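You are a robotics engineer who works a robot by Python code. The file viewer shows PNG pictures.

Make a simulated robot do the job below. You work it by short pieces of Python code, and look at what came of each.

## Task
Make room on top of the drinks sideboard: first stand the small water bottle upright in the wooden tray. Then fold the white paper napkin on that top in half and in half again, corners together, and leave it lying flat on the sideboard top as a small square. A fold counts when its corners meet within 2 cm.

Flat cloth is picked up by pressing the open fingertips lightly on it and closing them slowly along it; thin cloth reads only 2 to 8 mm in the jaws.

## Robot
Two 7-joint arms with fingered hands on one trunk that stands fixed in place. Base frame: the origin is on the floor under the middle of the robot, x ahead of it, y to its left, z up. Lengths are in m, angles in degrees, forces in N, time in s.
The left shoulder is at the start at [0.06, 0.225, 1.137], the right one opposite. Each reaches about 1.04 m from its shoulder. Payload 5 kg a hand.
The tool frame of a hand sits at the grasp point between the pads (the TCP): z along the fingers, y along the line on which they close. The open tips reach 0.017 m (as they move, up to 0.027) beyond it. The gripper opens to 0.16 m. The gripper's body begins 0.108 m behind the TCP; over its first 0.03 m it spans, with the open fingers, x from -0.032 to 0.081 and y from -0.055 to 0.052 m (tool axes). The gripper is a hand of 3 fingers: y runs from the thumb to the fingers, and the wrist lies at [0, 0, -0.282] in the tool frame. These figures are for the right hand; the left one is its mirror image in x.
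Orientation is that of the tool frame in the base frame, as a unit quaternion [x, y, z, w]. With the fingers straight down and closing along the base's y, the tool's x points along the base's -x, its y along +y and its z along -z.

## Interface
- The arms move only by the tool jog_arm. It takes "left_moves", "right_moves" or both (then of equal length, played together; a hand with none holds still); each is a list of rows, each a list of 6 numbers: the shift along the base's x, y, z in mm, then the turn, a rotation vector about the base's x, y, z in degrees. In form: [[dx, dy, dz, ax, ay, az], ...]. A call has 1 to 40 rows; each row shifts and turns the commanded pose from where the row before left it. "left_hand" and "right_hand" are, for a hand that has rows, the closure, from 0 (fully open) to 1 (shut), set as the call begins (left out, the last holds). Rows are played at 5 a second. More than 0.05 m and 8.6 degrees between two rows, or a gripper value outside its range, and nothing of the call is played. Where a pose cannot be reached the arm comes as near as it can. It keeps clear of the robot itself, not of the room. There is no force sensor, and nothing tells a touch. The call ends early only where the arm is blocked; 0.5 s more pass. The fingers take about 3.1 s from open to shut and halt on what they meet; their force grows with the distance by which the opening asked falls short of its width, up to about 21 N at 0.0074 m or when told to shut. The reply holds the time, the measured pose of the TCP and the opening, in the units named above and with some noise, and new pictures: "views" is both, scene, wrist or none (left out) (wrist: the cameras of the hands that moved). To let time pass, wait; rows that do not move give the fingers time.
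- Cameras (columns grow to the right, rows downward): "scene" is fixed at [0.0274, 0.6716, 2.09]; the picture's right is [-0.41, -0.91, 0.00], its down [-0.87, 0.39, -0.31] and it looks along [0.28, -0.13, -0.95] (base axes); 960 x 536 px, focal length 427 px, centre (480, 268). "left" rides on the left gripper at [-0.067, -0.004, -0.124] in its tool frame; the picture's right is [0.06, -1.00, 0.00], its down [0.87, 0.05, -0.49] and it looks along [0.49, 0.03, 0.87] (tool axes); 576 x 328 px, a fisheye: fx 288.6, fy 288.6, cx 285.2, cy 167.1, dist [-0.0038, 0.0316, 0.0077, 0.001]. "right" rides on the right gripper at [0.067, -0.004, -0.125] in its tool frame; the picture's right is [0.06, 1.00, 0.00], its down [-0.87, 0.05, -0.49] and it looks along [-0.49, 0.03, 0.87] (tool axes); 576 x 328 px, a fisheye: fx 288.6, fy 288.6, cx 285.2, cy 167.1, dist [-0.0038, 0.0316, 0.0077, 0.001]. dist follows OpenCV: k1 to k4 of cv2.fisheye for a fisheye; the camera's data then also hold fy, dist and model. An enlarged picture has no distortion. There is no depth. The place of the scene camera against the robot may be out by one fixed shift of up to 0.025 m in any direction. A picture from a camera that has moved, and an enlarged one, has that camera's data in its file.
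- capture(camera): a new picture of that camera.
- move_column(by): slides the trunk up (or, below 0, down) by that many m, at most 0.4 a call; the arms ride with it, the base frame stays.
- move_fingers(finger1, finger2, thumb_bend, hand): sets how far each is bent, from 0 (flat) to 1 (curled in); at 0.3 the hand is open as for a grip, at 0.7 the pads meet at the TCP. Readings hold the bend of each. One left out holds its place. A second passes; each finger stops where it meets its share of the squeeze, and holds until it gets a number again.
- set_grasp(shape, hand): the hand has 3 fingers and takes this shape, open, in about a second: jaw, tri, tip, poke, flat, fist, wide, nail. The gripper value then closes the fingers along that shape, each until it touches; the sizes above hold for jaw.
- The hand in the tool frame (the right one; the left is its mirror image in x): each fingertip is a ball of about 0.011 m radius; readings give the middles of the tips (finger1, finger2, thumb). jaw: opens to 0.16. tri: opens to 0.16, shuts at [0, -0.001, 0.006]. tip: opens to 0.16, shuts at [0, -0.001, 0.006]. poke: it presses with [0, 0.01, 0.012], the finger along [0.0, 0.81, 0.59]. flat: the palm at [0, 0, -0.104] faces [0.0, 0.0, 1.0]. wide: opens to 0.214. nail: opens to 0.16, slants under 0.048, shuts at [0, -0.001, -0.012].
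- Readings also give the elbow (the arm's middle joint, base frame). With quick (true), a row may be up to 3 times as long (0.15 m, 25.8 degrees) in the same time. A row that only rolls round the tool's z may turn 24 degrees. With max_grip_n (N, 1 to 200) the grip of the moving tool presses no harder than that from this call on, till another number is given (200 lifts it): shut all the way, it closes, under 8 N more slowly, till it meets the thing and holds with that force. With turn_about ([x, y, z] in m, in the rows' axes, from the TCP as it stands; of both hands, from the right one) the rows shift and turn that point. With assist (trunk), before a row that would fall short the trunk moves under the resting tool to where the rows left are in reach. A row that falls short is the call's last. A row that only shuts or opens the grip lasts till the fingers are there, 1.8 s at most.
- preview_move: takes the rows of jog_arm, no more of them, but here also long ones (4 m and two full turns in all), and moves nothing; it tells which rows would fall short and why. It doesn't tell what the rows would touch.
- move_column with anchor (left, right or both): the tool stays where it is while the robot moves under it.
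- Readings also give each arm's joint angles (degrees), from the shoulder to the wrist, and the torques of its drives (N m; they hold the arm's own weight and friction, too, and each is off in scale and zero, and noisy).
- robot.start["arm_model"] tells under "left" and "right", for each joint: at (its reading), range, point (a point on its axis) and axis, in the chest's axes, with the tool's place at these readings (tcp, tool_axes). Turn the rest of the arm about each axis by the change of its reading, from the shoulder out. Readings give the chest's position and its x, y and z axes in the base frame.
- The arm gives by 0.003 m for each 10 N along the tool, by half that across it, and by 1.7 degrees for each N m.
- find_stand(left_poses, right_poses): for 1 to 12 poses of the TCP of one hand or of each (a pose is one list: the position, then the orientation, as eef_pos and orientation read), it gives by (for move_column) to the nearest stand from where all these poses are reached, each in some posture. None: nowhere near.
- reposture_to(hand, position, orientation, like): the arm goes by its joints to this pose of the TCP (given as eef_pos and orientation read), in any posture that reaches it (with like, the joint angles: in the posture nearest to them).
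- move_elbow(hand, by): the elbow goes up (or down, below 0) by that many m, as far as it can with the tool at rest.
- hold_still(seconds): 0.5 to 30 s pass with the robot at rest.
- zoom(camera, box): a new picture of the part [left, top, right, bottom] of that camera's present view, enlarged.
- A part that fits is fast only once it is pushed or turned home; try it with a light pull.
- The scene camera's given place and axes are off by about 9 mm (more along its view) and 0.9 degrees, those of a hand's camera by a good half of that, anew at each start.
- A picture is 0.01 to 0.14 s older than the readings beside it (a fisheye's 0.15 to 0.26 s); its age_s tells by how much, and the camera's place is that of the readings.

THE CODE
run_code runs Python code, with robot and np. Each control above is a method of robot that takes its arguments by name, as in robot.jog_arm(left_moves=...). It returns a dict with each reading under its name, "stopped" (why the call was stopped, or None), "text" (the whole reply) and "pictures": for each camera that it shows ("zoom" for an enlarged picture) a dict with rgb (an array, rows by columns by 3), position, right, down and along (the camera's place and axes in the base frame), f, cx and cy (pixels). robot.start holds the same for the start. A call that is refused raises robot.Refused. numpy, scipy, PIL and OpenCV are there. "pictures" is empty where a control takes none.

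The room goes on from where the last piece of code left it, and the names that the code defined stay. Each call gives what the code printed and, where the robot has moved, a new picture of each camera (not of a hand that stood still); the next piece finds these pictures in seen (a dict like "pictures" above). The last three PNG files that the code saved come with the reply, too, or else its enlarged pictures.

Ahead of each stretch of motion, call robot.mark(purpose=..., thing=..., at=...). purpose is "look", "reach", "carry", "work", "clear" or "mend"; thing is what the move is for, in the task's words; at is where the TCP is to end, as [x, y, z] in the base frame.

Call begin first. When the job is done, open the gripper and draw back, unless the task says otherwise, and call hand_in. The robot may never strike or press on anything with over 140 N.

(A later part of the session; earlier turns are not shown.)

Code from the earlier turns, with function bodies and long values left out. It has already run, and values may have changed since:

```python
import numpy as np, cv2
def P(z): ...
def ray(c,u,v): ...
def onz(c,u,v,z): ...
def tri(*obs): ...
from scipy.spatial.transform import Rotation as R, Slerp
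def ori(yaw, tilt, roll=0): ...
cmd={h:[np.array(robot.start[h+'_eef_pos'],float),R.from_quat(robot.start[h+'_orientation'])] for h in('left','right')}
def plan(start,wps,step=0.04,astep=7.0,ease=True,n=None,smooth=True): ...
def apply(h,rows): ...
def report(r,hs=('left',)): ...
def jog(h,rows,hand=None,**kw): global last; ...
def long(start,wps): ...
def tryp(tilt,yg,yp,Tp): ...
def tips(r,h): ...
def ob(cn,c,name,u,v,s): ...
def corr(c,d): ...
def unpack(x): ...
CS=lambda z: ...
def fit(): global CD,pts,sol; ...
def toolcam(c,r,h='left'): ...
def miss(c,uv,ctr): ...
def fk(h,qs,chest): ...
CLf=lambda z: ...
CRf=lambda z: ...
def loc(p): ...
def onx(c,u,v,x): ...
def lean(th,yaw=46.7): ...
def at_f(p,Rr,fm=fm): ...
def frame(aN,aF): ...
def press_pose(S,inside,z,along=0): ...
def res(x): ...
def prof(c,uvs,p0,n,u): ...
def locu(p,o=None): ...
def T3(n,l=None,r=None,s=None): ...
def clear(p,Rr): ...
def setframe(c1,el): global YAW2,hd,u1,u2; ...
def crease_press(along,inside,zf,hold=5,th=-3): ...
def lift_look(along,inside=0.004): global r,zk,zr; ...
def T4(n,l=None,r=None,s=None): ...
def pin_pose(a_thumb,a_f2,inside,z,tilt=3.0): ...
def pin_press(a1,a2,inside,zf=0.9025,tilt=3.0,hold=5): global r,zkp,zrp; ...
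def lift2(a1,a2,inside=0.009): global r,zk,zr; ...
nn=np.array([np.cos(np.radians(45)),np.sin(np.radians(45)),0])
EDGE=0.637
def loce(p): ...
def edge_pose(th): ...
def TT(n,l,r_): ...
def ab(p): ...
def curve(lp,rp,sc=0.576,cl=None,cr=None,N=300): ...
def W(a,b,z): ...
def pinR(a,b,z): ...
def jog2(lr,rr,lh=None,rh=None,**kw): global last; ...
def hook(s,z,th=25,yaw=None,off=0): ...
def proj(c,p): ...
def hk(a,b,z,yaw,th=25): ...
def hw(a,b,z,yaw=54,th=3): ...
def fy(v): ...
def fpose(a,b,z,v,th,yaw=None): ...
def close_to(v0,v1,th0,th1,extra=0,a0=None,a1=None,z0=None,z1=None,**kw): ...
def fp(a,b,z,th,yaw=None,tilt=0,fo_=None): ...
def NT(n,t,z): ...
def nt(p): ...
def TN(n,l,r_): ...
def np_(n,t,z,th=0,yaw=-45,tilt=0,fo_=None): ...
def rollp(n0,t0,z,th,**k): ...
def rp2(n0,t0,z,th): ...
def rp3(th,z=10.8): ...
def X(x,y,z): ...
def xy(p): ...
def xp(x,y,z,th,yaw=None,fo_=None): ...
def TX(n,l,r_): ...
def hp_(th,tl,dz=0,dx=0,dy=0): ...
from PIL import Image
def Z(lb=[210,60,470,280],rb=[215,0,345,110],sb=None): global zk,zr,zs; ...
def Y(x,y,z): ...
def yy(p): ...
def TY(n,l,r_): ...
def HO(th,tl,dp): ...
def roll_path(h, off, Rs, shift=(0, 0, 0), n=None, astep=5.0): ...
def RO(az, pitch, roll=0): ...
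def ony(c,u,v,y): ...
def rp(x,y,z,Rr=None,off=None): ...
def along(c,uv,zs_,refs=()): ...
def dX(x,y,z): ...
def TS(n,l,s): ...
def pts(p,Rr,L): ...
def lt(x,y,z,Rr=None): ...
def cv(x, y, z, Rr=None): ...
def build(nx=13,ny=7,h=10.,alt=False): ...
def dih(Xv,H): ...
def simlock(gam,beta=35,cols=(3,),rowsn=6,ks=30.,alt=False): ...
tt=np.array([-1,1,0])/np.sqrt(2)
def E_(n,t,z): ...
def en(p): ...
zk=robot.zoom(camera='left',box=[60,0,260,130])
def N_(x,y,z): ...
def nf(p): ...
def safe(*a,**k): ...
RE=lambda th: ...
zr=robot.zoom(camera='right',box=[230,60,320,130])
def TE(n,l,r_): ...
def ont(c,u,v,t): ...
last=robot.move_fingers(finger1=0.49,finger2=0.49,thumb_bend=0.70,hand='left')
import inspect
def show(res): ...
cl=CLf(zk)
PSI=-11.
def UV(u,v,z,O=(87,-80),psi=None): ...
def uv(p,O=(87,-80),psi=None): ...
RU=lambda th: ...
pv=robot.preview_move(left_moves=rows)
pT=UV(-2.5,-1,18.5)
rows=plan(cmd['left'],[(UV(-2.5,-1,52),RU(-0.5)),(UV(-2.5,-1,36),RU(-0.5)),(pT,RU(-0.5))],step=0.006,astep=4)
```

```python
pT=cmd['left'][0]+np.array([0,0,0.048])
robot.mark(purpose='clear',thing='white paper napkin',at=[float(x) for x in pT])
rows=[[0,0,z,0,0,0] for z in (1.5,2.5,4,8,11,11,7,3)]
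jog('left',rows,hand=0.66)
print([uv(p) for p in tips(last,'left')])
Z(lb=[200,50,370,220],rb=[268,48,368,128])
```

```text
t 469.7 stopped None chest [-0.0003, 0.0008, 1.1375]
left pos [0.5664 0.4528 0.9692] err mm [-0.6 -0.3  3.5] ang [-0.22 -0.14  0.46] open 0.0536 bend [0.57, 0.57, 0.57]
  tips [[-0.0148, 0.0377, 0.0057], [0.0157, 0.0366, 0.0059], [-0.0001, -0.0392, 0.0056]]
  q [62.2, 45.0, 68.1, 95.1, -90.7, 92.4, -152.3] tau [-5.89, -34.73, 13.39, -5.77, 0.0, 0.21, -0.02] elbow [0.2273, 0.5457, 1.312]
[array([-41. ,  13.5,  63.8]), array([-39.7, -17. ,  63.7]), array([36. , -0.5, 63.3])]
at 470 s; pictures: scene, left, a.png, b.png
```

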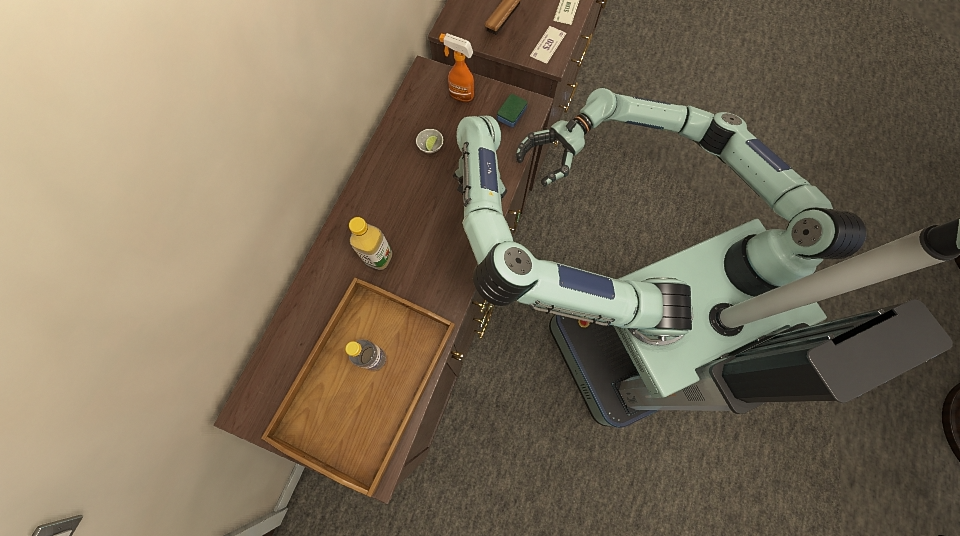

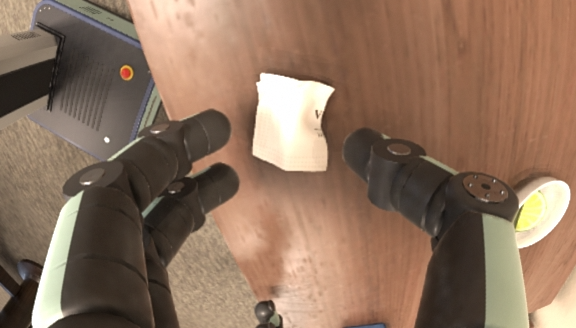

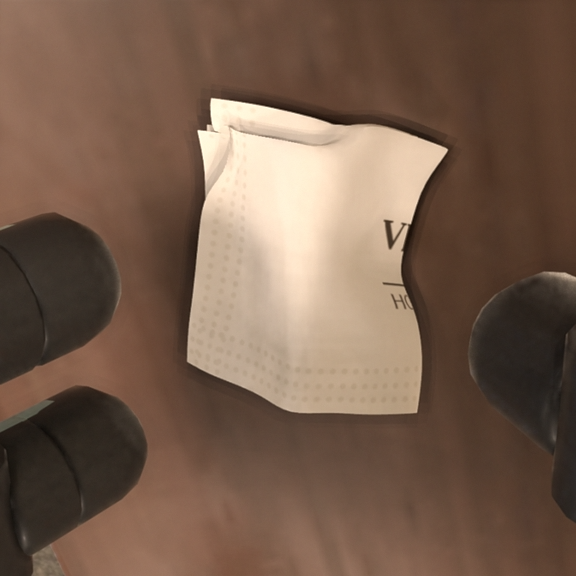

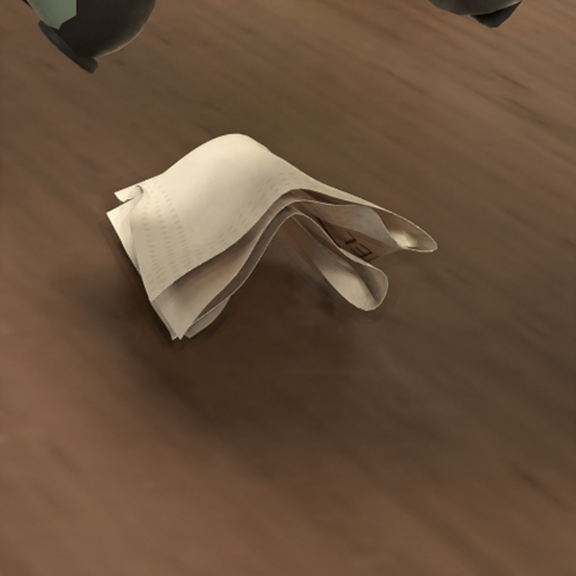

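```python
cl=CLf(zk);cr=CRf(zr)
def TU(n,l,r_):
    p,e=tri((CLf(zk),*l),(CRf(zr),*r_));print(n,uv(p),np.round(np.array(e)*1000,1));return p
def onv(c,u_,v_,v):
    o,d=ray(c,u_,v_);ax_=UV(0,1,0)-UV(0,0,0);ax_/=np.linalg.norm(ax_)
    return o+d*((UV(0,v,0)-o)@ax_/(d@ax_))
def showu(res):
    for e,p,q in res: print(uv(p),round(e*1000,1),q.round(0))
TU('NO',(187,362),(151,302));TU('NF',(417,413),(437,248));TU('fold open corner',(197,130),(107,213));TU('tab',(211,98),(115,193));TU('L1 fold corner',(231,127),(139,187))
print('L1 open end')
showu(curve([(187,362),(215,374),(245,388),(270,403),(290,411),(320,413),(360,414),(400,413)],[(151,302),(190,271),(235,243),(262,213),(283,194),(300,189),(330,197),(380,208),(415,226),(437,247)],sc=1))
print('fold')
showu(curve([(250,132),(290,138),(320,143),(360,124),(390,128)],[(139,187),(165,172),(190,152),(215,138),(235,134),(255,139),(275,155)],sc=1))
for nme,q in [('UO',(173,340)),('NI',(181,338)),('UI',(189,336))]:
    print(nme,[uv(onz(cr,*q,z)) for z in (0.901,0.904)])
for nme,q in [('UF',(387,285)),('UF low',(370,310)),('ridge L1',(297,189)),('ridge L4',(293,215)),('NF',(437,248))]:
    print(nme,[uv(onv(cr,*q,v)) for v in (-24,-28)])
robot.zoom(camera='right',box=[280,62,350,112])
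```

```text
NO [-27.6 -22.6  15.4] [0.9 0.9]
NF [ 22.7 -32.7  26.1] [2.2 2.2]
fold open corner [-21.2  26.1  11.4] [0.4 0.4]
tab [-17.7  32.3  13. ] [0.5 0.5]
L1 fold corner [-14.   27.3  16.1] [0.5 0.5]
L1 open end
[-27.6 -22.6  15.4] 0.9 [151. 302.]
[-22.1 -23.5  19.4] 0.1 [177. 281.]
[-15.4 -24.4  24.5] 0.0 [216. 255.]
[-10.1 -25.5  29.6] 0.0 [248. 229.]
[ -5.9 -25.2  33.8] 0.0 [272. 204.]
[  0.  -24.8  35.8] 0.0 [304. 190.]
[  8.1 -26.4  34. ] 0.0 [346. 200.]
[ 16.4 -28.   31.8] 0.1 [389. 213.]
fold
[-10.8  26.7  17.8] 0.0 [153. 179.]
[-3.3 26.5 23. ] 0.0 [189. 153.]
[ 2.2 26.  26. ] 0.1 [216. 138.]
[ 9.5 28.7 24.9] 0.0 [243. 136.]
[15.2 27.2 22.2] 0.1 [269. 150.]
UO [array([-17.4, -11.6,   1. ]), array([-19.4, -17. ,   4. ])]
NI [array([-15.6, -11.1,   1. ]), array([-17.7, -16.6,   4. ])]
UI [array([-13.6, -10.6,   1. ]), array([-15.8, -16. ,   4. ])]
UF [array([ 21. , -24. ,  15.4]), array([ 18.8, -28. ,  17.5])]
UF low [array([ 18.3, -24. ,  10.4]), array([ 16.1, -28. ,  12.6])]
ridge L1 [array([ -0.8, -24. ,  35.8]), array([ -2.7, -28. ,  37.5])]
ridge L4 [array([ -0.9, -24. ,  30.9]), array([ -2.8, -28. ,  32.7])]
NF [array([ 30.1, -24. ,  22.2]), array([ 27.9, -28. ,  24.2])]
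at 470 s; pictures: 893_zoom.png
```

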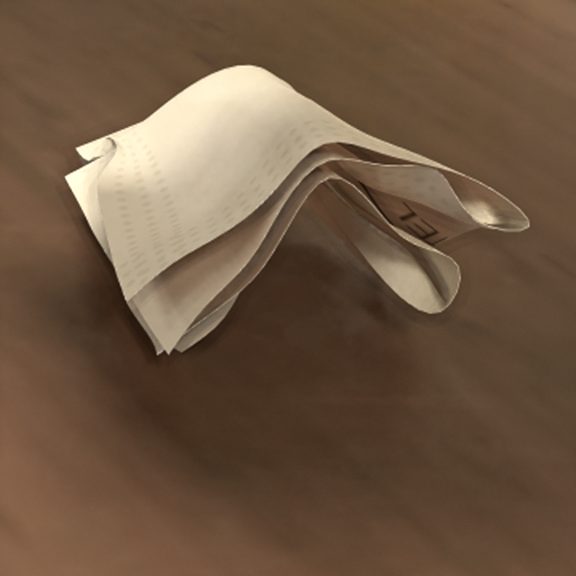

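```python
for px,z in [((402,262),0.915),((402,262),0.920),((421,345),0.924),((447,149),0.910),((197,240),0.914)]: print(uv(onz(cl,*px,z)))
O1=en(UV(2.5,0,0))[:2];PSI=-16.
def UV(u,v,z,O=tuple(O1),psi=None):
    a=np.radians(PSI if psi is None else psi)
    return E_(O[0]+u*np.cos(a)-v*np.sin(a),O[1]+u*np.sin(a)+v*np.cos(a),z)
def uv(p,O=tuple(O1),psi=None):
    a=np.radians(PSI if psi is None else psi);e=en(p);d=e[:2]-np.array(O)
    return np.array([d[0]*np.cos(a)+d[1]*np.sin(a),-d[0]*np.sin(a)+d[1]*np.cos(a),e[2]]).round(1)
pT=UV(-3,-1,32.5)
robot.mark(purpose='work',thing='white paper napkin',at=[float(x) for x in UV(-3,-1,25)])
rows=plan(cmd['left'],[(UV(-3,-1,52),RU(3.5)),(pT,RU(3.5))],step=0.005,astep=3)
print(len(rows))
jog('left',rows,hand=0.885)
print([uv(p) for p in tips(last,'left')])
Z(lb=[190,70,380,260],rb=[268,48,368,128])
```

```text
[18.4 -1.7 15. ]
[17.8  0.2 20. ]
[ 21.4 -16.5  24. ]
[27.6 19.7 10. ]
[-23.5   4.8  14. ]
9
t 471.8 stopped None chest [-0.0003, 0.0008, 1.1376]
left pos [0.5687 0.4546 0.934 ] err mm [0.2 0.1 1.5] ang [ 0.03 -0.09  0.17] open 0.0187 bend [0.65, 0.66, 0.66]
  tips [[-0.0144, 0.0201, 0.0057], [0.0149, 0.0187, 0.0063], [0.0, -0.0204, 0.0053]]
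  q [63.7, 46.5, 67.0, 99.9, -94.3, 85.1, -150.2] tau [-5.84, -33.54, 13.19, -4.52, -0.08, -0.06, 0.07] elbow [0.2249, 0.5534, 1.298]
[array([-22.4,  13.3,  27. ]), array([-21. , -15.9,  26.5]), array([17.9, -0.9, 30. ])]
at 472 s; pictures: scene, left, a.png, b.png
```

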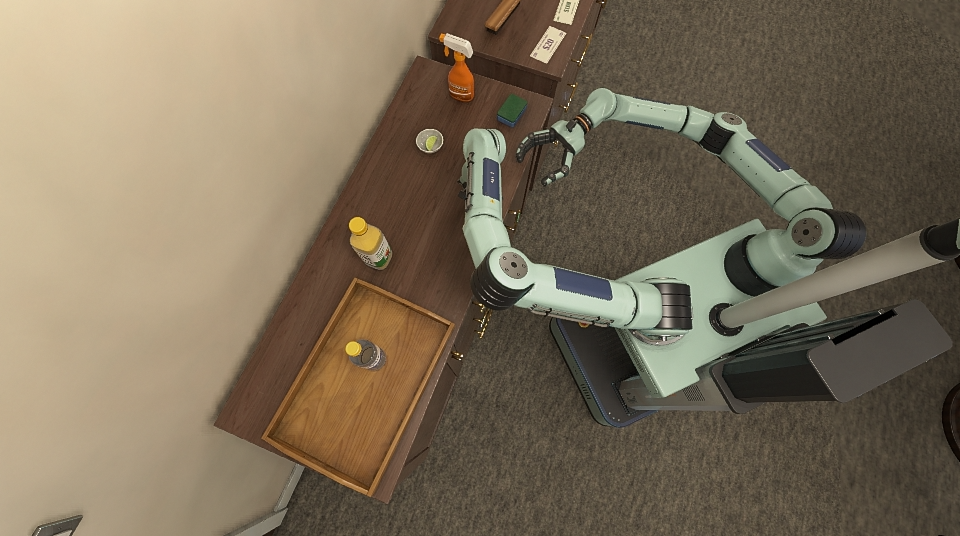

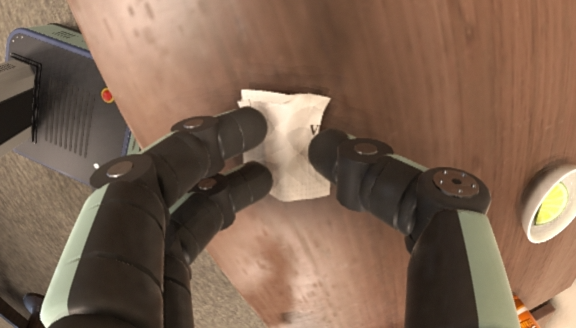

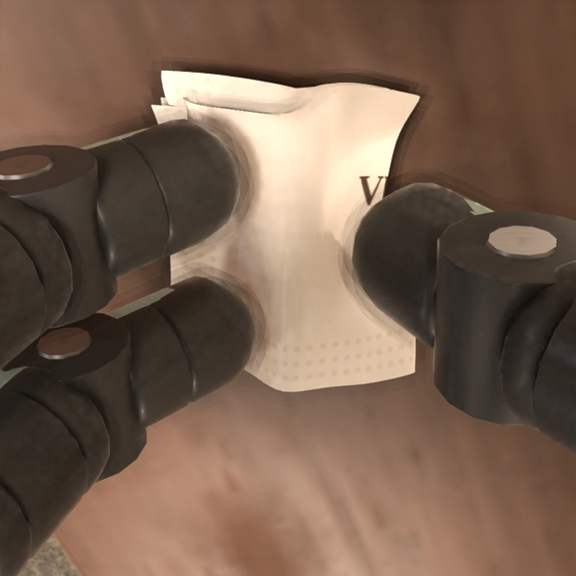

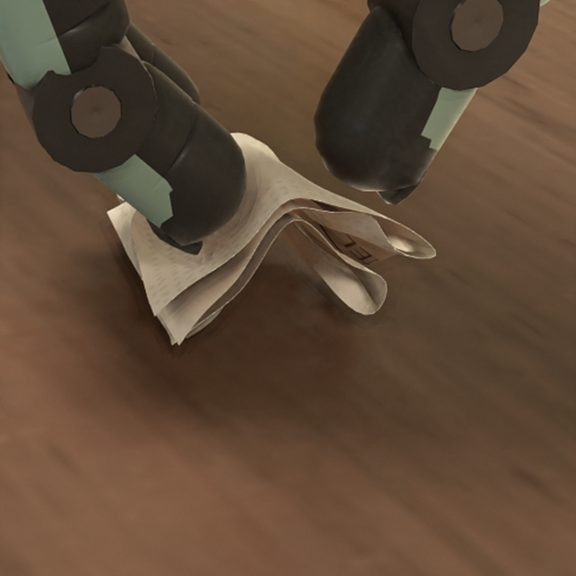

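```python
pT=UV(-3.5,-1,24.5)
rows=plan(cmd['left'],[(pT,RU(5))],step=0.002,astep=1)
print(len(rows))
jog('left',rows)
print([uv(p) for p in tips(last,'left')])
Z(lb=[190,70,380,260],rb=[268,48,368,128])
```

```text
7
t 473.3 stopped None chest [-0.0003, 0.0008, 1.1379]
left pos [0.568  0.4553 0.9268] err mm [-0.1  1.1  2.3] ang [-0.27 -0.1   0.26] open 0.0187 bend [0.65, 0.66, 0.66]
  tips [[-0.0144, 0.0201, 0.0057], [0.0149, 0.0187, 0.0063], [0.0, -0.0204, 0.0053]]
  q [65.1, 47.2, 67.9, 101.9, -96.3, 83.6, -147.9] tau [-5.59, -33.54, 13.77, -4.31, -0.07, -0.07, 0.05] elbow [0.2204, 0.5618, 1.2945]
[array([-22.6,  14.2,  19.3]), array([-21.1, -15.1,  19. ]), array([17.8,  0.1, 23.3])]
at 473 s; pictures: scene, left, a.png, b.png
```

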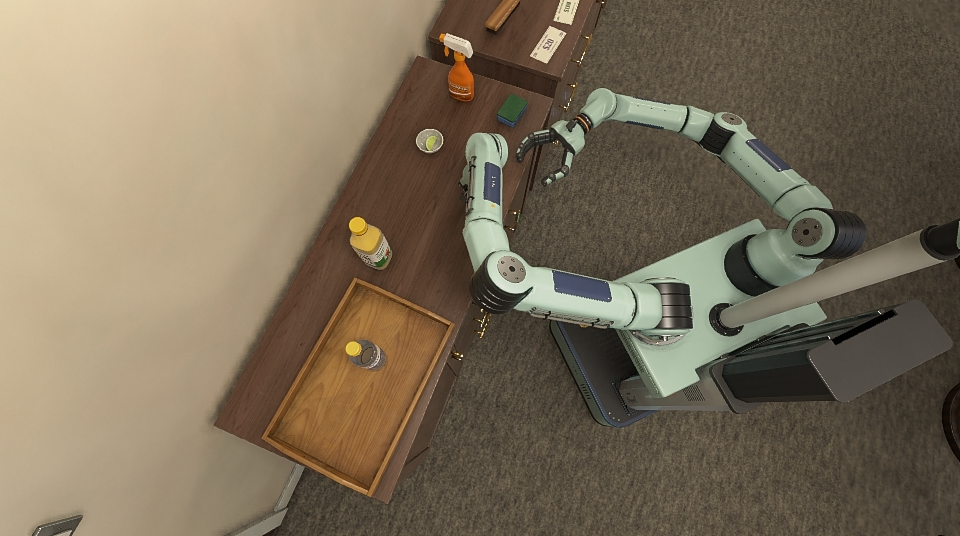

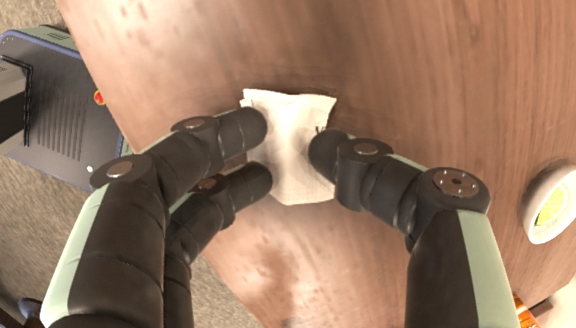

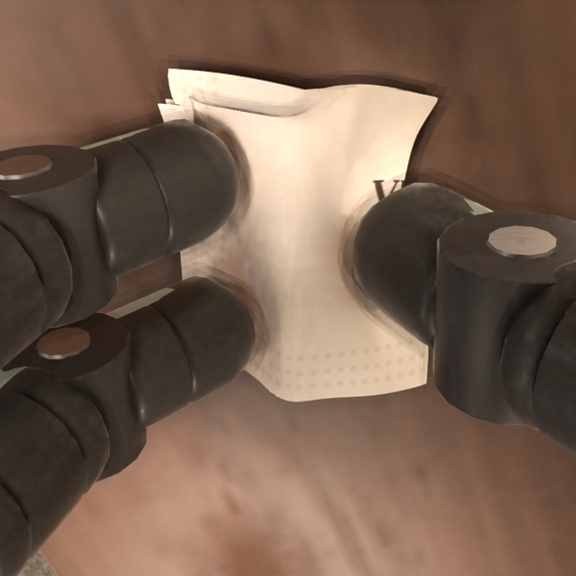

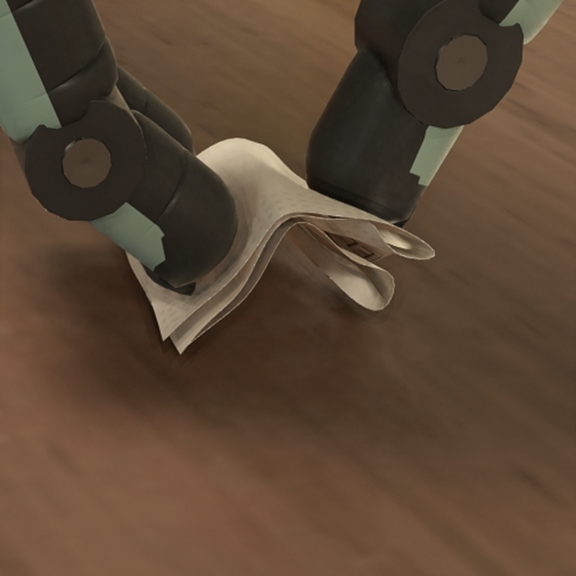

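```python
cl=CLf(zk);cr=CRf(zr)
import cv2
def proj(c,p):
    # numeric inverse of ray()
    from scipy.optimize import least_squares as ls
    def f(q):
        o,d=ray(c,*q);d=d/np.linalg.norm(d);return np.cross(p-o,d)*1000
    return ls(f,[288,288]).x
ims=[]
for c,z in ((cl,zk),(cr,zr)):
    im=P(z)['rgb'].copy()
    for p in tips(last,'left'):
        q=proj(c,p);o,d=ray(c,*q);dist=np.linalg.norm(p-o)
        r=P(z)['f']*0.011/dist
        cv2.circle(im,(int(q[0]),int(q[1])),int(r),(0,255,0),1);print(q.round(0),round(r))
    ims.append(im)
Image.fromarray(np.hstack(ims)).save('a.png')
TU('NO',(183,345),(163,340));TU('NF',(427,384),(436,256));TU('ridge',(290,401),(297,213))
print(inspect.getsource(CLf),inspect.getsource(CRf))
```

```text
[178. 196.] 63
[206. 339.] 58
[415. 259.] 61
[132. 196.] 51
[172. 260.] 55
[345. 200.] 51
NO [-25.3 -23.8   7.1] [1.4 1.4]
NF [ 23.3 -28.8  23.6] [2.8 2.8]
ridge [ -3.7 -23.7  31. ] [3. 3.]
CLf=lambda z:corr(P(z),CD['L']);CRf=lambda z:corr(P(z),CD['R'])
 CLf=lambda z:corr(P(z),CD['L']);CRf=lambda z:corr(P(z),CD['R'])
at 473 s; pictures: a.png
```

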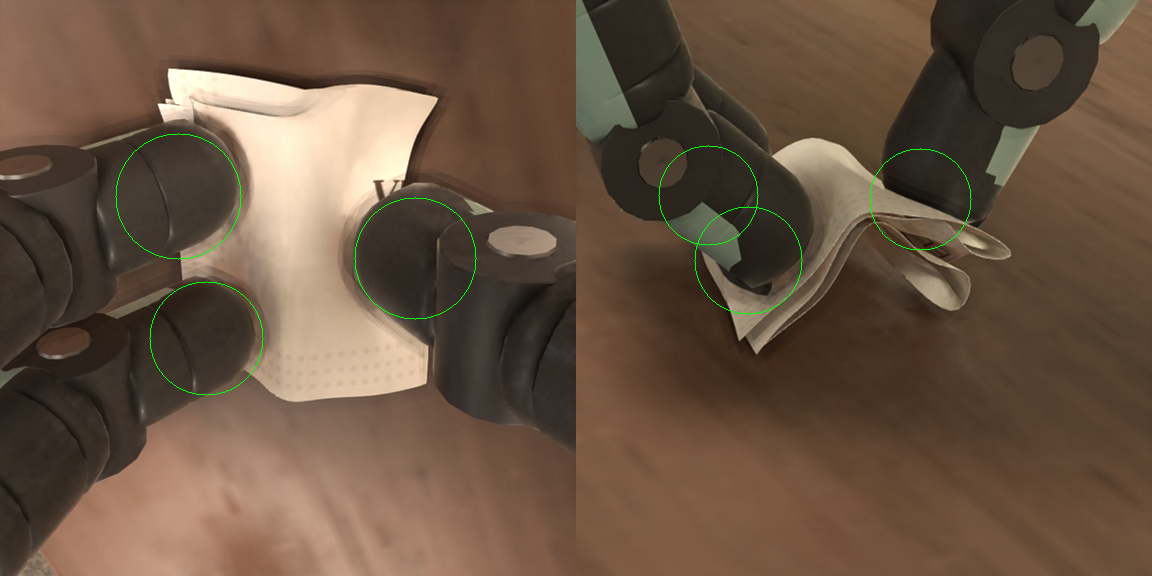

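```python
robot.mark(purpose='work',thing='white paper napkin',at=[float(x) for x in UV(-3.5,-1,22)])
jog('left',plan(cmd['left'],[(UV(-3.5,-1,39),RU(1))],step=0.006,astep=2,n=3))
jog('left',plan(cmd['left'],[(UV(-3.5,-1,38),RU(1)),(UV(-3.5,-1,29),RU(1))],step=0.003,astep=2,n=5),hand=0.945)
print([uv(p) for p in tips(last,'left')])
Z(lb=[190,70,380,260],rb=[268,48,368,128])
```

```text
t 474.4 stopped None chest [-0.0003, 0.0007, 1.1379]
left pos [0.5683 0.4544 0.9419] err mm [0.2 0.2 2.9] ang [ 0.05 -0.24  0.23] open 0.0187 bend [0.65, 0.66, 0.66]
  tips [[-0.0144, 0.0201, 0.0057], [0.0149, 0.0187, 0.0063], [0.0, -0.0204, 0.0053]]
  q [62.7, 46.6, 66.8, 97.4, -92.8, 88.1, -153.5] tau [-6.41, -33.25, 12.82, -5.14, 0.03, 0.2, -0.01] elbow [0.2315, 0.5553, 1.3031]
t 475.8 stopped None chest [-0.0004, 0.0008, 1.1379]
left pos [0.5666 0.4542 0.9317] err mm [-1.5 -0.   2.7] ang [ 0.15 -0.3   0.23] open 0.0087 bend [0.69, 0.69, 0.69]
  tips [[-0.0149, 0.0134, 0.0045], [0.0153, 0.0129, 0.005], [0.0, -0.0124, 0.0045]]
  q [62.7, 47.3, 66.1, 97.9, -93.3, 87.1, -152.6] tau [-6.02, -34.32, 13.37, -4.76, 0.05, 0.07, 0.02] elbow [0.2315, 0.5528, 1.2941]
[array([-18.1,  14.6,  26.9]), array([-17.5, -15.6,  26.4]), array([ 7.7, -0.3, 27.5])]
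at 476 s; pictures: scene, left, a.png, b.png
```

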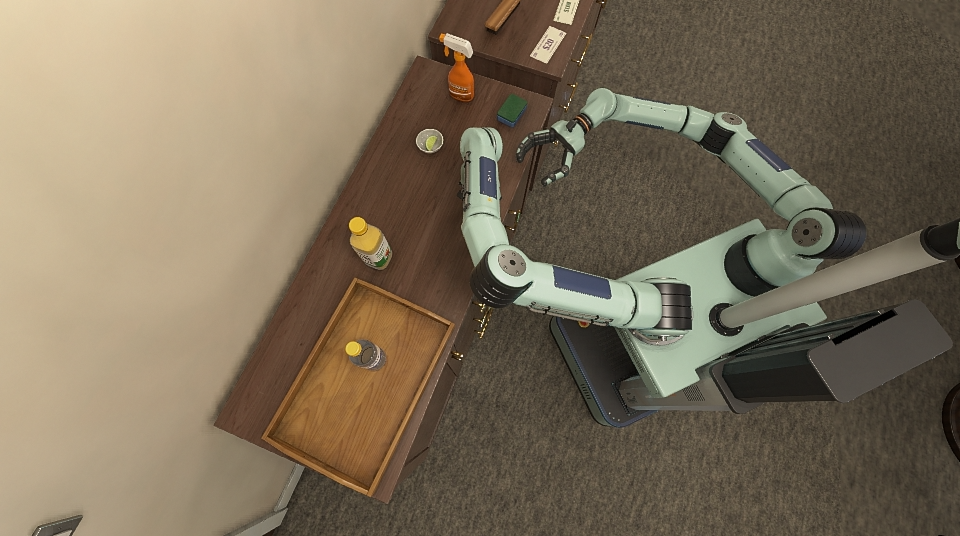

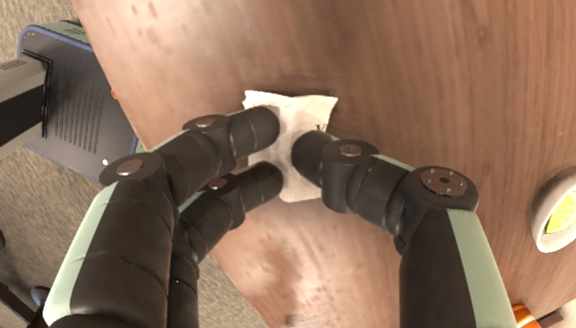

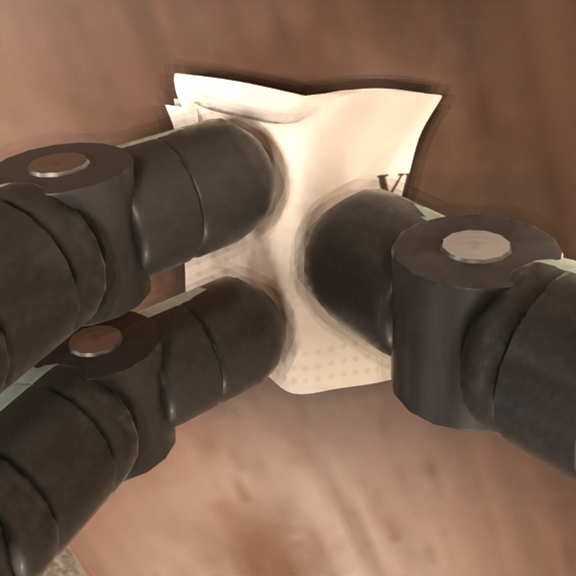

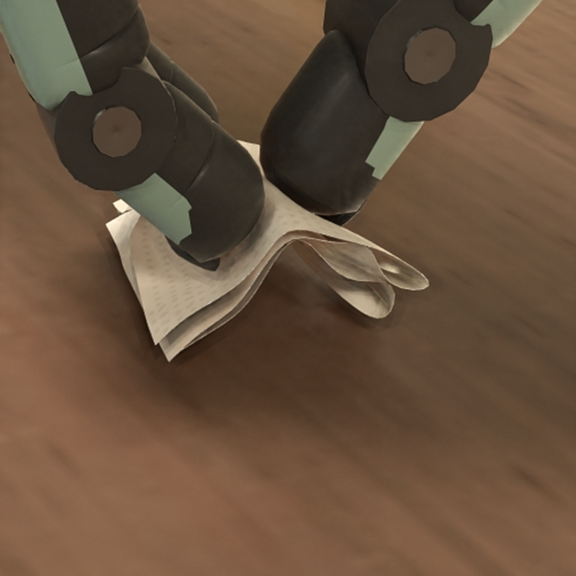

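```python
jog('left',plan(cmd['left'],[(UV(-3.0,-1,23),RU(1))],step=0.002,astep=2,n=4),hand=0.915)
print([uv(p) for p in tips(last,'left')])
Z(lb=[190,70,380,260],rb=[268,48,368,128])
```

```text
t 476.8 stopped None chest [-0.0004, 0.0007, 1.1379]
left pos [0.5696 0.4546 0.9258] err mm [1.1 0.1 2.8] ang [ 0.05 -0.24  0.23] open 0.0134 bend [0.67, 0.67, 0.67]
  tips [[-0.0153, 0.0173, 0.0058], [0.0147, 0.0168, 0.0057], [-0.0002, -0.0195, 0.0049]]
  q [62.7, 47.7, 65.7, 97.8, -93.5, 86.7, -152.4] tau [-6.15, -33.91, 13.14, -4.34, -0.06, 0.04, 0.08] elbow [0.2363, 0.5579, 1.2898]
[array([-19.2,  13.9,  19.6]), array([-18.6, -16.1,  19.8]), array([17.6, -1.2, 21.3])]
at 477 s; pictures: scene, left, a.png, b.png
```

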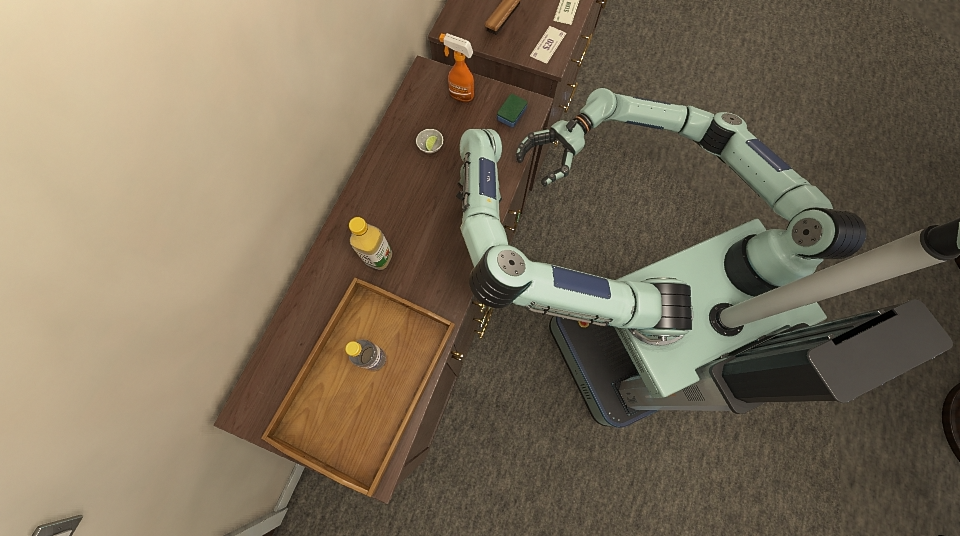

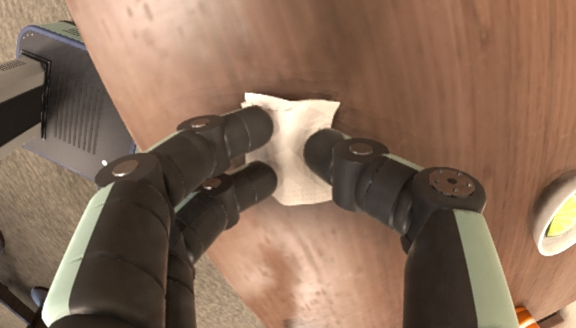

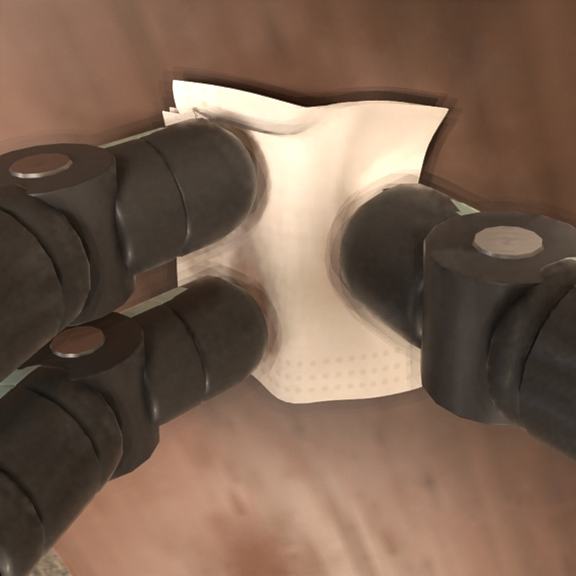

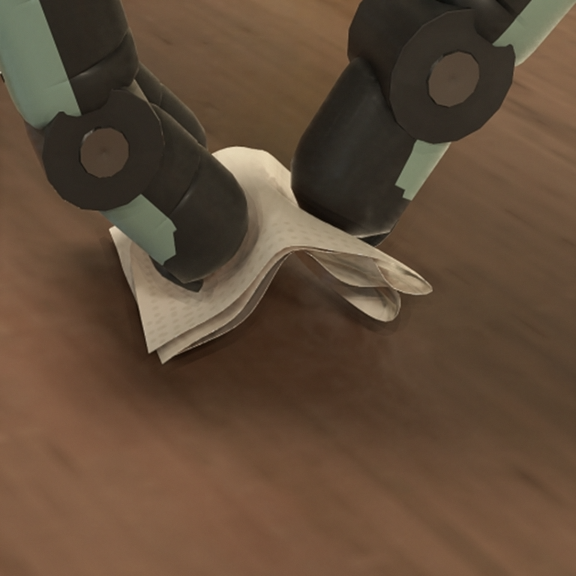

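```python
jog('left',plan(cmd['left'],[(UV(-3.0,-1,19),RU(0.3))],step=0.002,astep=2,n=2))
print([uv(p) for p in tips(last,'left')])
jog('left',[[0]*6],hand=0.865)
print([uv(p) for p in tips(last,'left')])
Z(lb=[190,70,380,260],rb=[268,48,368,128])
```

```text
t 477.7 stopped None chest [-0.0005, 0.0009, 1.1382]
left pos [0.5679 0.4544 0.9202] err mm [-0.6 -0.1  1.2] ang [-0.12 -0.15  0.07] open 0.0139 bend [0.67, 0.67, 0.67]
  tips [[-0.0153, 0.0173, 0.0058], [0.0147, 0.0168, 0.0057], [-0.0002, -0.0195, 0.0049]]
  q [62.5, 48.9, 66.0, 96.9, -94.1, 88.0, -153.4] tau [-6.09, -33.01, 12.52, -3.99, -0.06, 0.15, 0.08] elbow [0.2353, 0.5556, 1.2859]
[array([-20.8,  14.5,  14.2]), array([-20.3, -15.5,  14.4]), array([16. , -0.5, 15.4])]
t 478.3 stopped None chest [-0.0004, 0.0007, 1.1382]
left pos [0.568  0.4547 0.9199] err mm [-0.5  0.2  0.9] ang [-0.11  0.11  0.23] open 0.0259 bend [0.64, 0.64, 0.63]
  tips [[-0.0144, 0.023, 0.0058], [0.0149, 0.0234, 0.0067], [0.0, -0.0247, 0.0042]]
  q [62.5, 48.9, 65.9, 96.9, -94.2, 88.0, -153.4] tau [-6.12, -33.07, 12.63, -4.37, 0.12, 0.23, 0.0] elbow [0.2353, 0.5556, 1.2859]
[array([-26.3,  13.8,  14. ]), array([-26.6, -15.5,  13.1]), array([21.3, -0.4, 15.8])]
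at 478 s; pictures: scene, left, a.png, b.png
```

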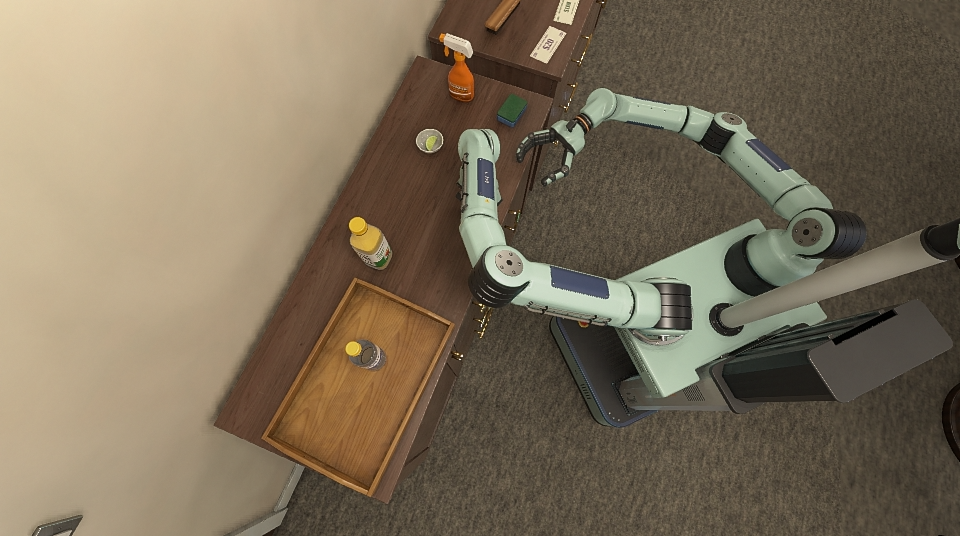

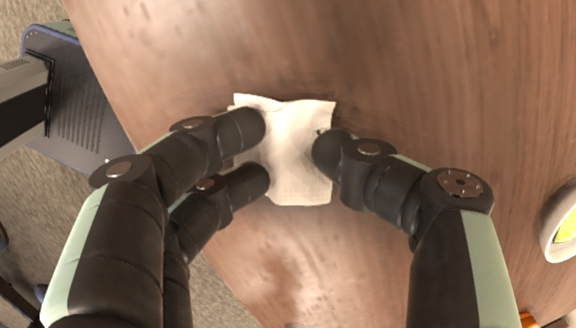

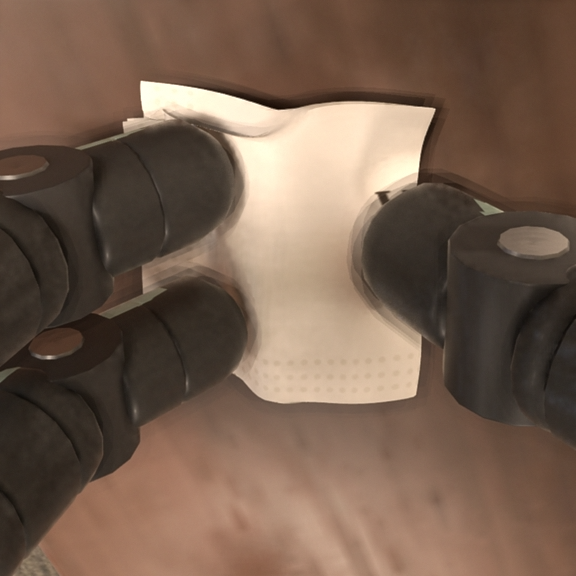

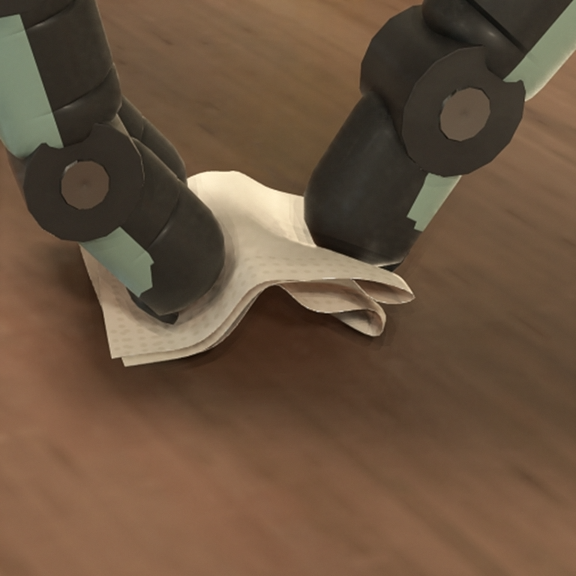

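```python
pT=cmd['left'][0]+np.array([0,0,0.042])
robot.mark(purpose='clear',thing='white paper napkin',at=[float(x) for x in pT])
jog('left',[[0,0,z,0,0,0] for z in (2,4,6,8,10,8,4)])
print([uv(p) for p in tips(last,'left')])
Z(lb=[200,50,370,220],rb=[268,48,368,128])
```

```text
t 480.1 stopped None chest [-0.0004, 0.0007, 1.1382]
left pos [0.5689 0.4557 0.9618] err mm [0.4 1.2 0.8] ang [-0.02 -0.21  0.17] open 0.022 bend [0.64, 0.65, 0.64]
  tips [[-0.0142, 0.0218, 0.007], [0.0152, 0.021, 0.0056], [-0.0006, -0.0242, 0.0049]]
  q [62.1, 44.9, 67.1, 95.6, -90.7, 90.5, -156.4] tau [-6.0, -34.11, 13.02, -5.17, 0.05, 0.19, -0.03] elbow [0.2345, 0.5467, 1.3105]
[array([-23.8,  14. ,  54.6]), array([-22.9, -15.4,  56.1]), array([22.2,  0.5, 57.1])]
at 480 s; pictures: scene, left, a.png, b.png
```

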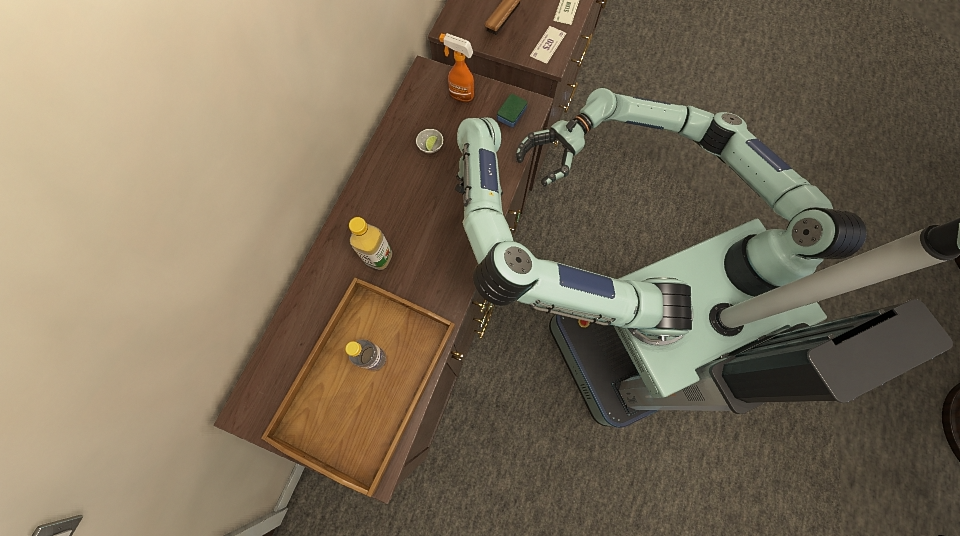

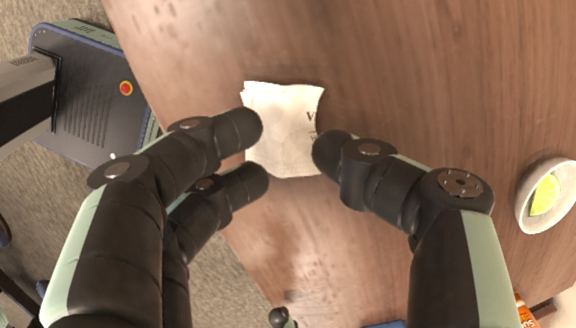

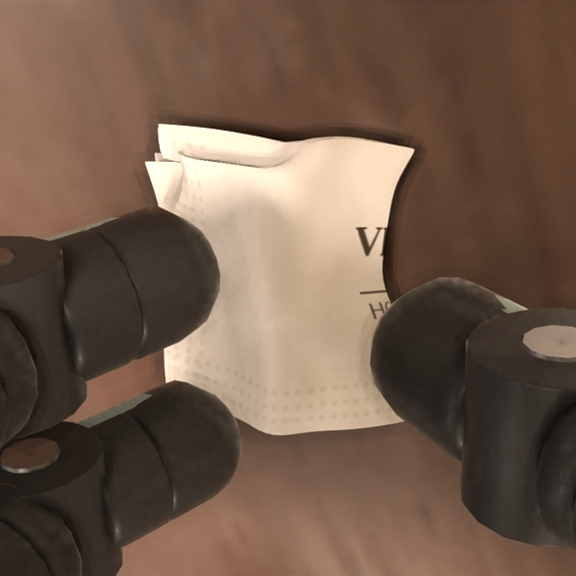

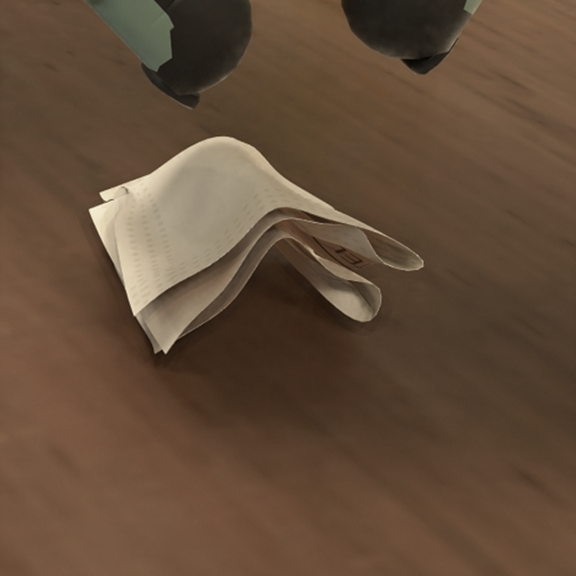

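```python
cl=CLf(zk);cr=CRf(zr)
print('L1 open end')
showu(curve([(225,410),(245,426),(262,433),(280,435),(310,432),(350,429),(390,424)],[(134,318),(170,288),(215,262),(248,235),(268,214),(283,208),(310,213),(350,227),(390,243),(423,264)],sc=1))
print('fold')
showu(curve([(200,159),(240,164),(275,165),(320,137),(350,138)],[(131,188),(155,174),(180,153),(205,139),(222,136),(245,143),(268,163)],sc=1))
TU('fold open corner',(146,162),(89,208));TU('tab',(159,124),(99,193))
for nme,q in [('NO',(134,318)),('UO',(156,352)),('NI',(165,353)),('UF',(381,298)),('UF low',(365,321)),('ridge L1',(283,208)),('ridge L4',(279,238)),('NF',(423,264))]:
    print(nme,[uv(onv(cr,*q,v)) for v in (-23,-27)])
zk0,zr0_=zk,zr
wl=robot.zoom(camera='left',box=[200,0,400,200]);wr=robot.zoom(camera='right',box=[270,20,420,170])
from scipy.ndimage import gaussian_filter,map_coordinates
def projv(c,Pts):
    o,d0=ray(c,288,288);_,dx=ray(c,388,288);_,dy=ray(c,288,388)
    # fit homography from rays
    us=np.array([(a,b) for a in (0,288,575) for b in (0,288,575)],float)
    D=np.array([ray(c,*q)[1] for q in us]);A=[]
    for (a,b),d in zip(us,D):
        A.append(np.r_[d,0,0,0,-a*d]);A.append(np.r_[0,0,0,d,-b*d])
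    Hh=np.linalg.svd(np.array(A))[2][-1].reshape(3,3)
    q=(Pts-o)@Hh.T;return q[...,:2]/q[...,2:]
def warp(c,z,z0,n0,n1,t0,t1,res=0.5):
    N,T=np.meshgrid(np.arange(n0,n1,res),np.arange(t1,t0,-res))
    Pts=(EDGE+N[...,None]/1000)*nn+T[...,None]/1000*tt+np.array([0,0,0.9+z0/1000])
    q=projv(c,Pts);g=P(z)['rgb'].astype(float).mean(2)
    return map_coordinates(g,[q[...,1],q[...,0]],order=1,cval=np.nan)
A_=warp(CLf(wl),wl,3,20,180,-150,30);B_=warp(CRf(wr),wr,3,20,180,-150,30)
def hp(a):
    a=np.log(np.nan_to_num(a,nan=np.nanmean(a))+1);return gaussian_filter(a,(4,1))-gaussian_filter(a,(4,8))
Image.fromarray(np.clip(128+np.hstack([hp(A_),hp(B_)])*2500,0,255).astype(np.uint8)).resize((1280,720)).save('a.png')
```

```text
L1 open end
[-19.3 -27.2  22.5] 0.0 [199. 271.]
[-15.  -29.   26.5] 0.0 [225. 254.]
[-11.5 -28.9  29.7] 0.1 [246. 236.]
[ -7.7 -27.6  32.9] 0.0 [267. 215.]
[ -1.7 -27.   33.3] 0.0 [298. 211.]
[  6.3 -28.2  31.2] 0.0 [340. 223.]
[ 14.6 -29.2  28.3] 0.0 [382. 240.]
fold
[-19.3  23.9  17.8] 0.0 [137. 184.]
[-11.7  24.   23.4] 0.1 [175. 157.]
[-5.4 24.3 26.8] 0.0 [205. 139.]
[ 2.7 28.1 24.8] 0.0 [238. 141.]
[ 8.3 26.9 21.5] 0.0 [262. 158.]
fold open corner [-30.   22.8  13.5] [0.2 0.2]
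tab [-26.6  29.8  13.7] [0.2 0.2]
NO [array([-29.8, -23. ,  11.5]), array([-30.7, -27. ,  13.6])]
UO [array([-24.9, -23. ,   4.2]), array([-26. , -27. ,   6.4])]
NI [array([-23.1, -22.9,   3.9]), array([-24.2, -27. ,   6.1])]
UF [array([ 19.3, -23. ,  13.5]), array([ 17.5, -27. ,  15.5])]
UF low [array([ 16.9, -23. ,   8.8]), array([ 15.1, -27. ,  10.9])]
ridge L1 [array([ -3.2, -23. ,  32.2]), array([ -4.6, -27. ,  33.9])]
ridge L4 [array([ -3.2, -23. ,  26.4]), array([ -4.5, -27. ,  28.3])]
NF [array([ 26.6, -23. ,  20.2]), array([ 24.7, -27. ,  22.1])]
at 480 s; pictures: a.png
```

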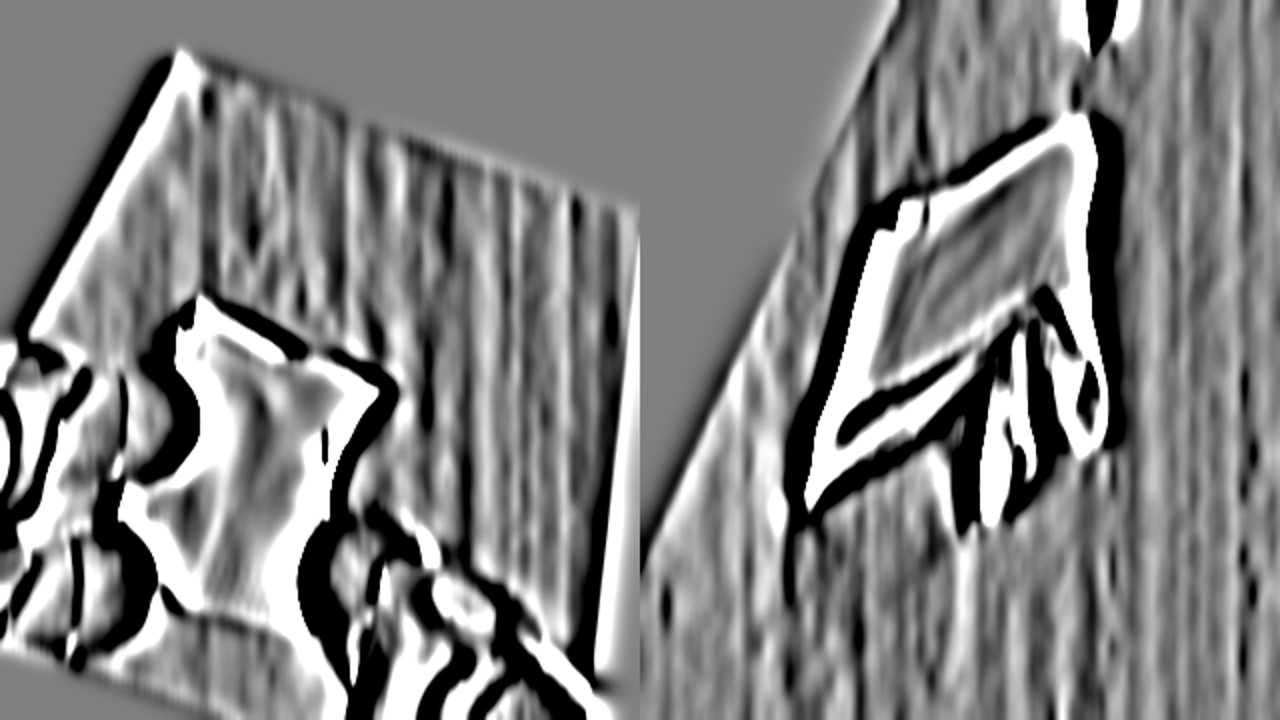

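```python
cL,cR=CLf(wl),CRf(wr)
def ncc(a,b):
    a=a-a.mean();b=b-b.mean();return (a*b).sum()/np.sqrt((a*a).sum()*(b*b).sum())
for box in [(142,172,-85,-30),(75,110,-152,-128),(70,115,-20,5)]:
    out=[]
    for z0 in np.arange(-6,14,1.0):
        a=hp(warp(cL,wl,z0,box[0]-8,box[1]+8,box[2],box[3]))[:,16:-16];b=hp(warp(cR,wr,z0,box[0]-8,box[1]+8,box[2],box[3]))[:,16:-16]
        out.append((z0,round(ncc(a,b),2)))
    print(box,out)
```

```text
(142, 172, -85, -30) [(np.float64(-6.0), np.float64(0.14)), (np.float64(-5.0), np.float64(0.22)), (np.float64(-4.0), np.float64(0.19)), (np.float64(-3.0), np.float64(0.03)), (np.float64(-2.0), np.float64(-0.1)), (np.float64(-1.0), np.float64(-0.26)), (np.float64(0.0), np.float64(-0.41)), (np.float64(1.0), np.float64(-0.35)), (np.float64(2.0), np.float64(-0.21)), (np.float64(3.0), np.float64(-0.09)), (np.float64(4.0), np.float64(-0.19)), (np.float64(5.0), np.float64(-0.3)), (np.float64(6.0), np.float64(-0.14)), (np.float64(7.0), np.float64(0.36)), (np.float64(8.0), np.float64(0.7)), (np.float64(9.0), np.float64(0.37)), (np.float64(10.0), np.float64(-0.19)), (np.float64(11.0), np.float64(-0.36)), (np.float64(12.0), np.float64(-0.31)), (np.float64(13.0), np.float64(-0.03))]
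(75, 110, -152, -128) [(np.float64(-6.0), np.float64(-0.05)), (np.float64(-5.0), np.float64(0.04)), (np.float64(-4.0), np.float64(0.14)), (np.float64(-3.0), np.float64(0.09)), (np.float64(-2.0), np.float64(-0.1)), (np.float64(-1.0), np.float64(-0.28)), (np.float64(0.0), np.float64(-0.28)), (np.float64(1.0), np.float64(-0.14)), (np.float64(2.0), np.float64(0.02)), (np.float64(3.0), np.float64(0.17)), (np.float64(4.0), np.float64(0.29)), (np.float64(5.0), np.float64(0.24)), (np.float64(6.0), np.float64(0.07)), (np.float64(7.0), np.float64(-0.12)), (np.float64(8.0), np.float64(-0.19)), (np.float64(9.0), np.float64(-0.04)), (np.float64(10.0), np.float64(0.19)), (np.float64(11.0), np.float64(0.35)), (np.float64(12.0), np.float64(0.3)), (np.float64(13.0), np.float64(0.09))]
(70, 115, -20, 5) [(np.float64(-6.0), np.float64(-0.07)), (np.float64(-5.0), np.float64(0.03)), (np.float64(-4.0), np.float64(0.05)), (np.float64(-3.0), np.float64(-0.03)), (np.float64(-2.0), np.float64(-0.11)), (np.float64(-1.0), np.float64(-0.1)), (np.float64(0.0), np.float64(-0.06)), (np.float64(1.0), np.float64(-0.02)), (np.float64(2.0), np.float64(-0.05)), (np.float64(3.0), np.float64(-0.13)), (np.float64(4.0), np.float64(-0.17)), (np.float64(5.0), np.float64(-0.11)), (np.float64(6.0), np.float64(0.08)), (np.float64(7.0), np.float64(0.21)), (np.float64(8.0), np.float64(0.14)), (np.float64(9.0), np.float64(-0.09)), (np.float64(10.0), np.float64(-0.24)), (np.float64(11.0), np.float64(-0.17)), (np.float64(12.0), np.float64(-0.1)), (np.float64(13.0), np.float64(0.02))]
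at 480 s; pictures: none, as the robot has not moved
```

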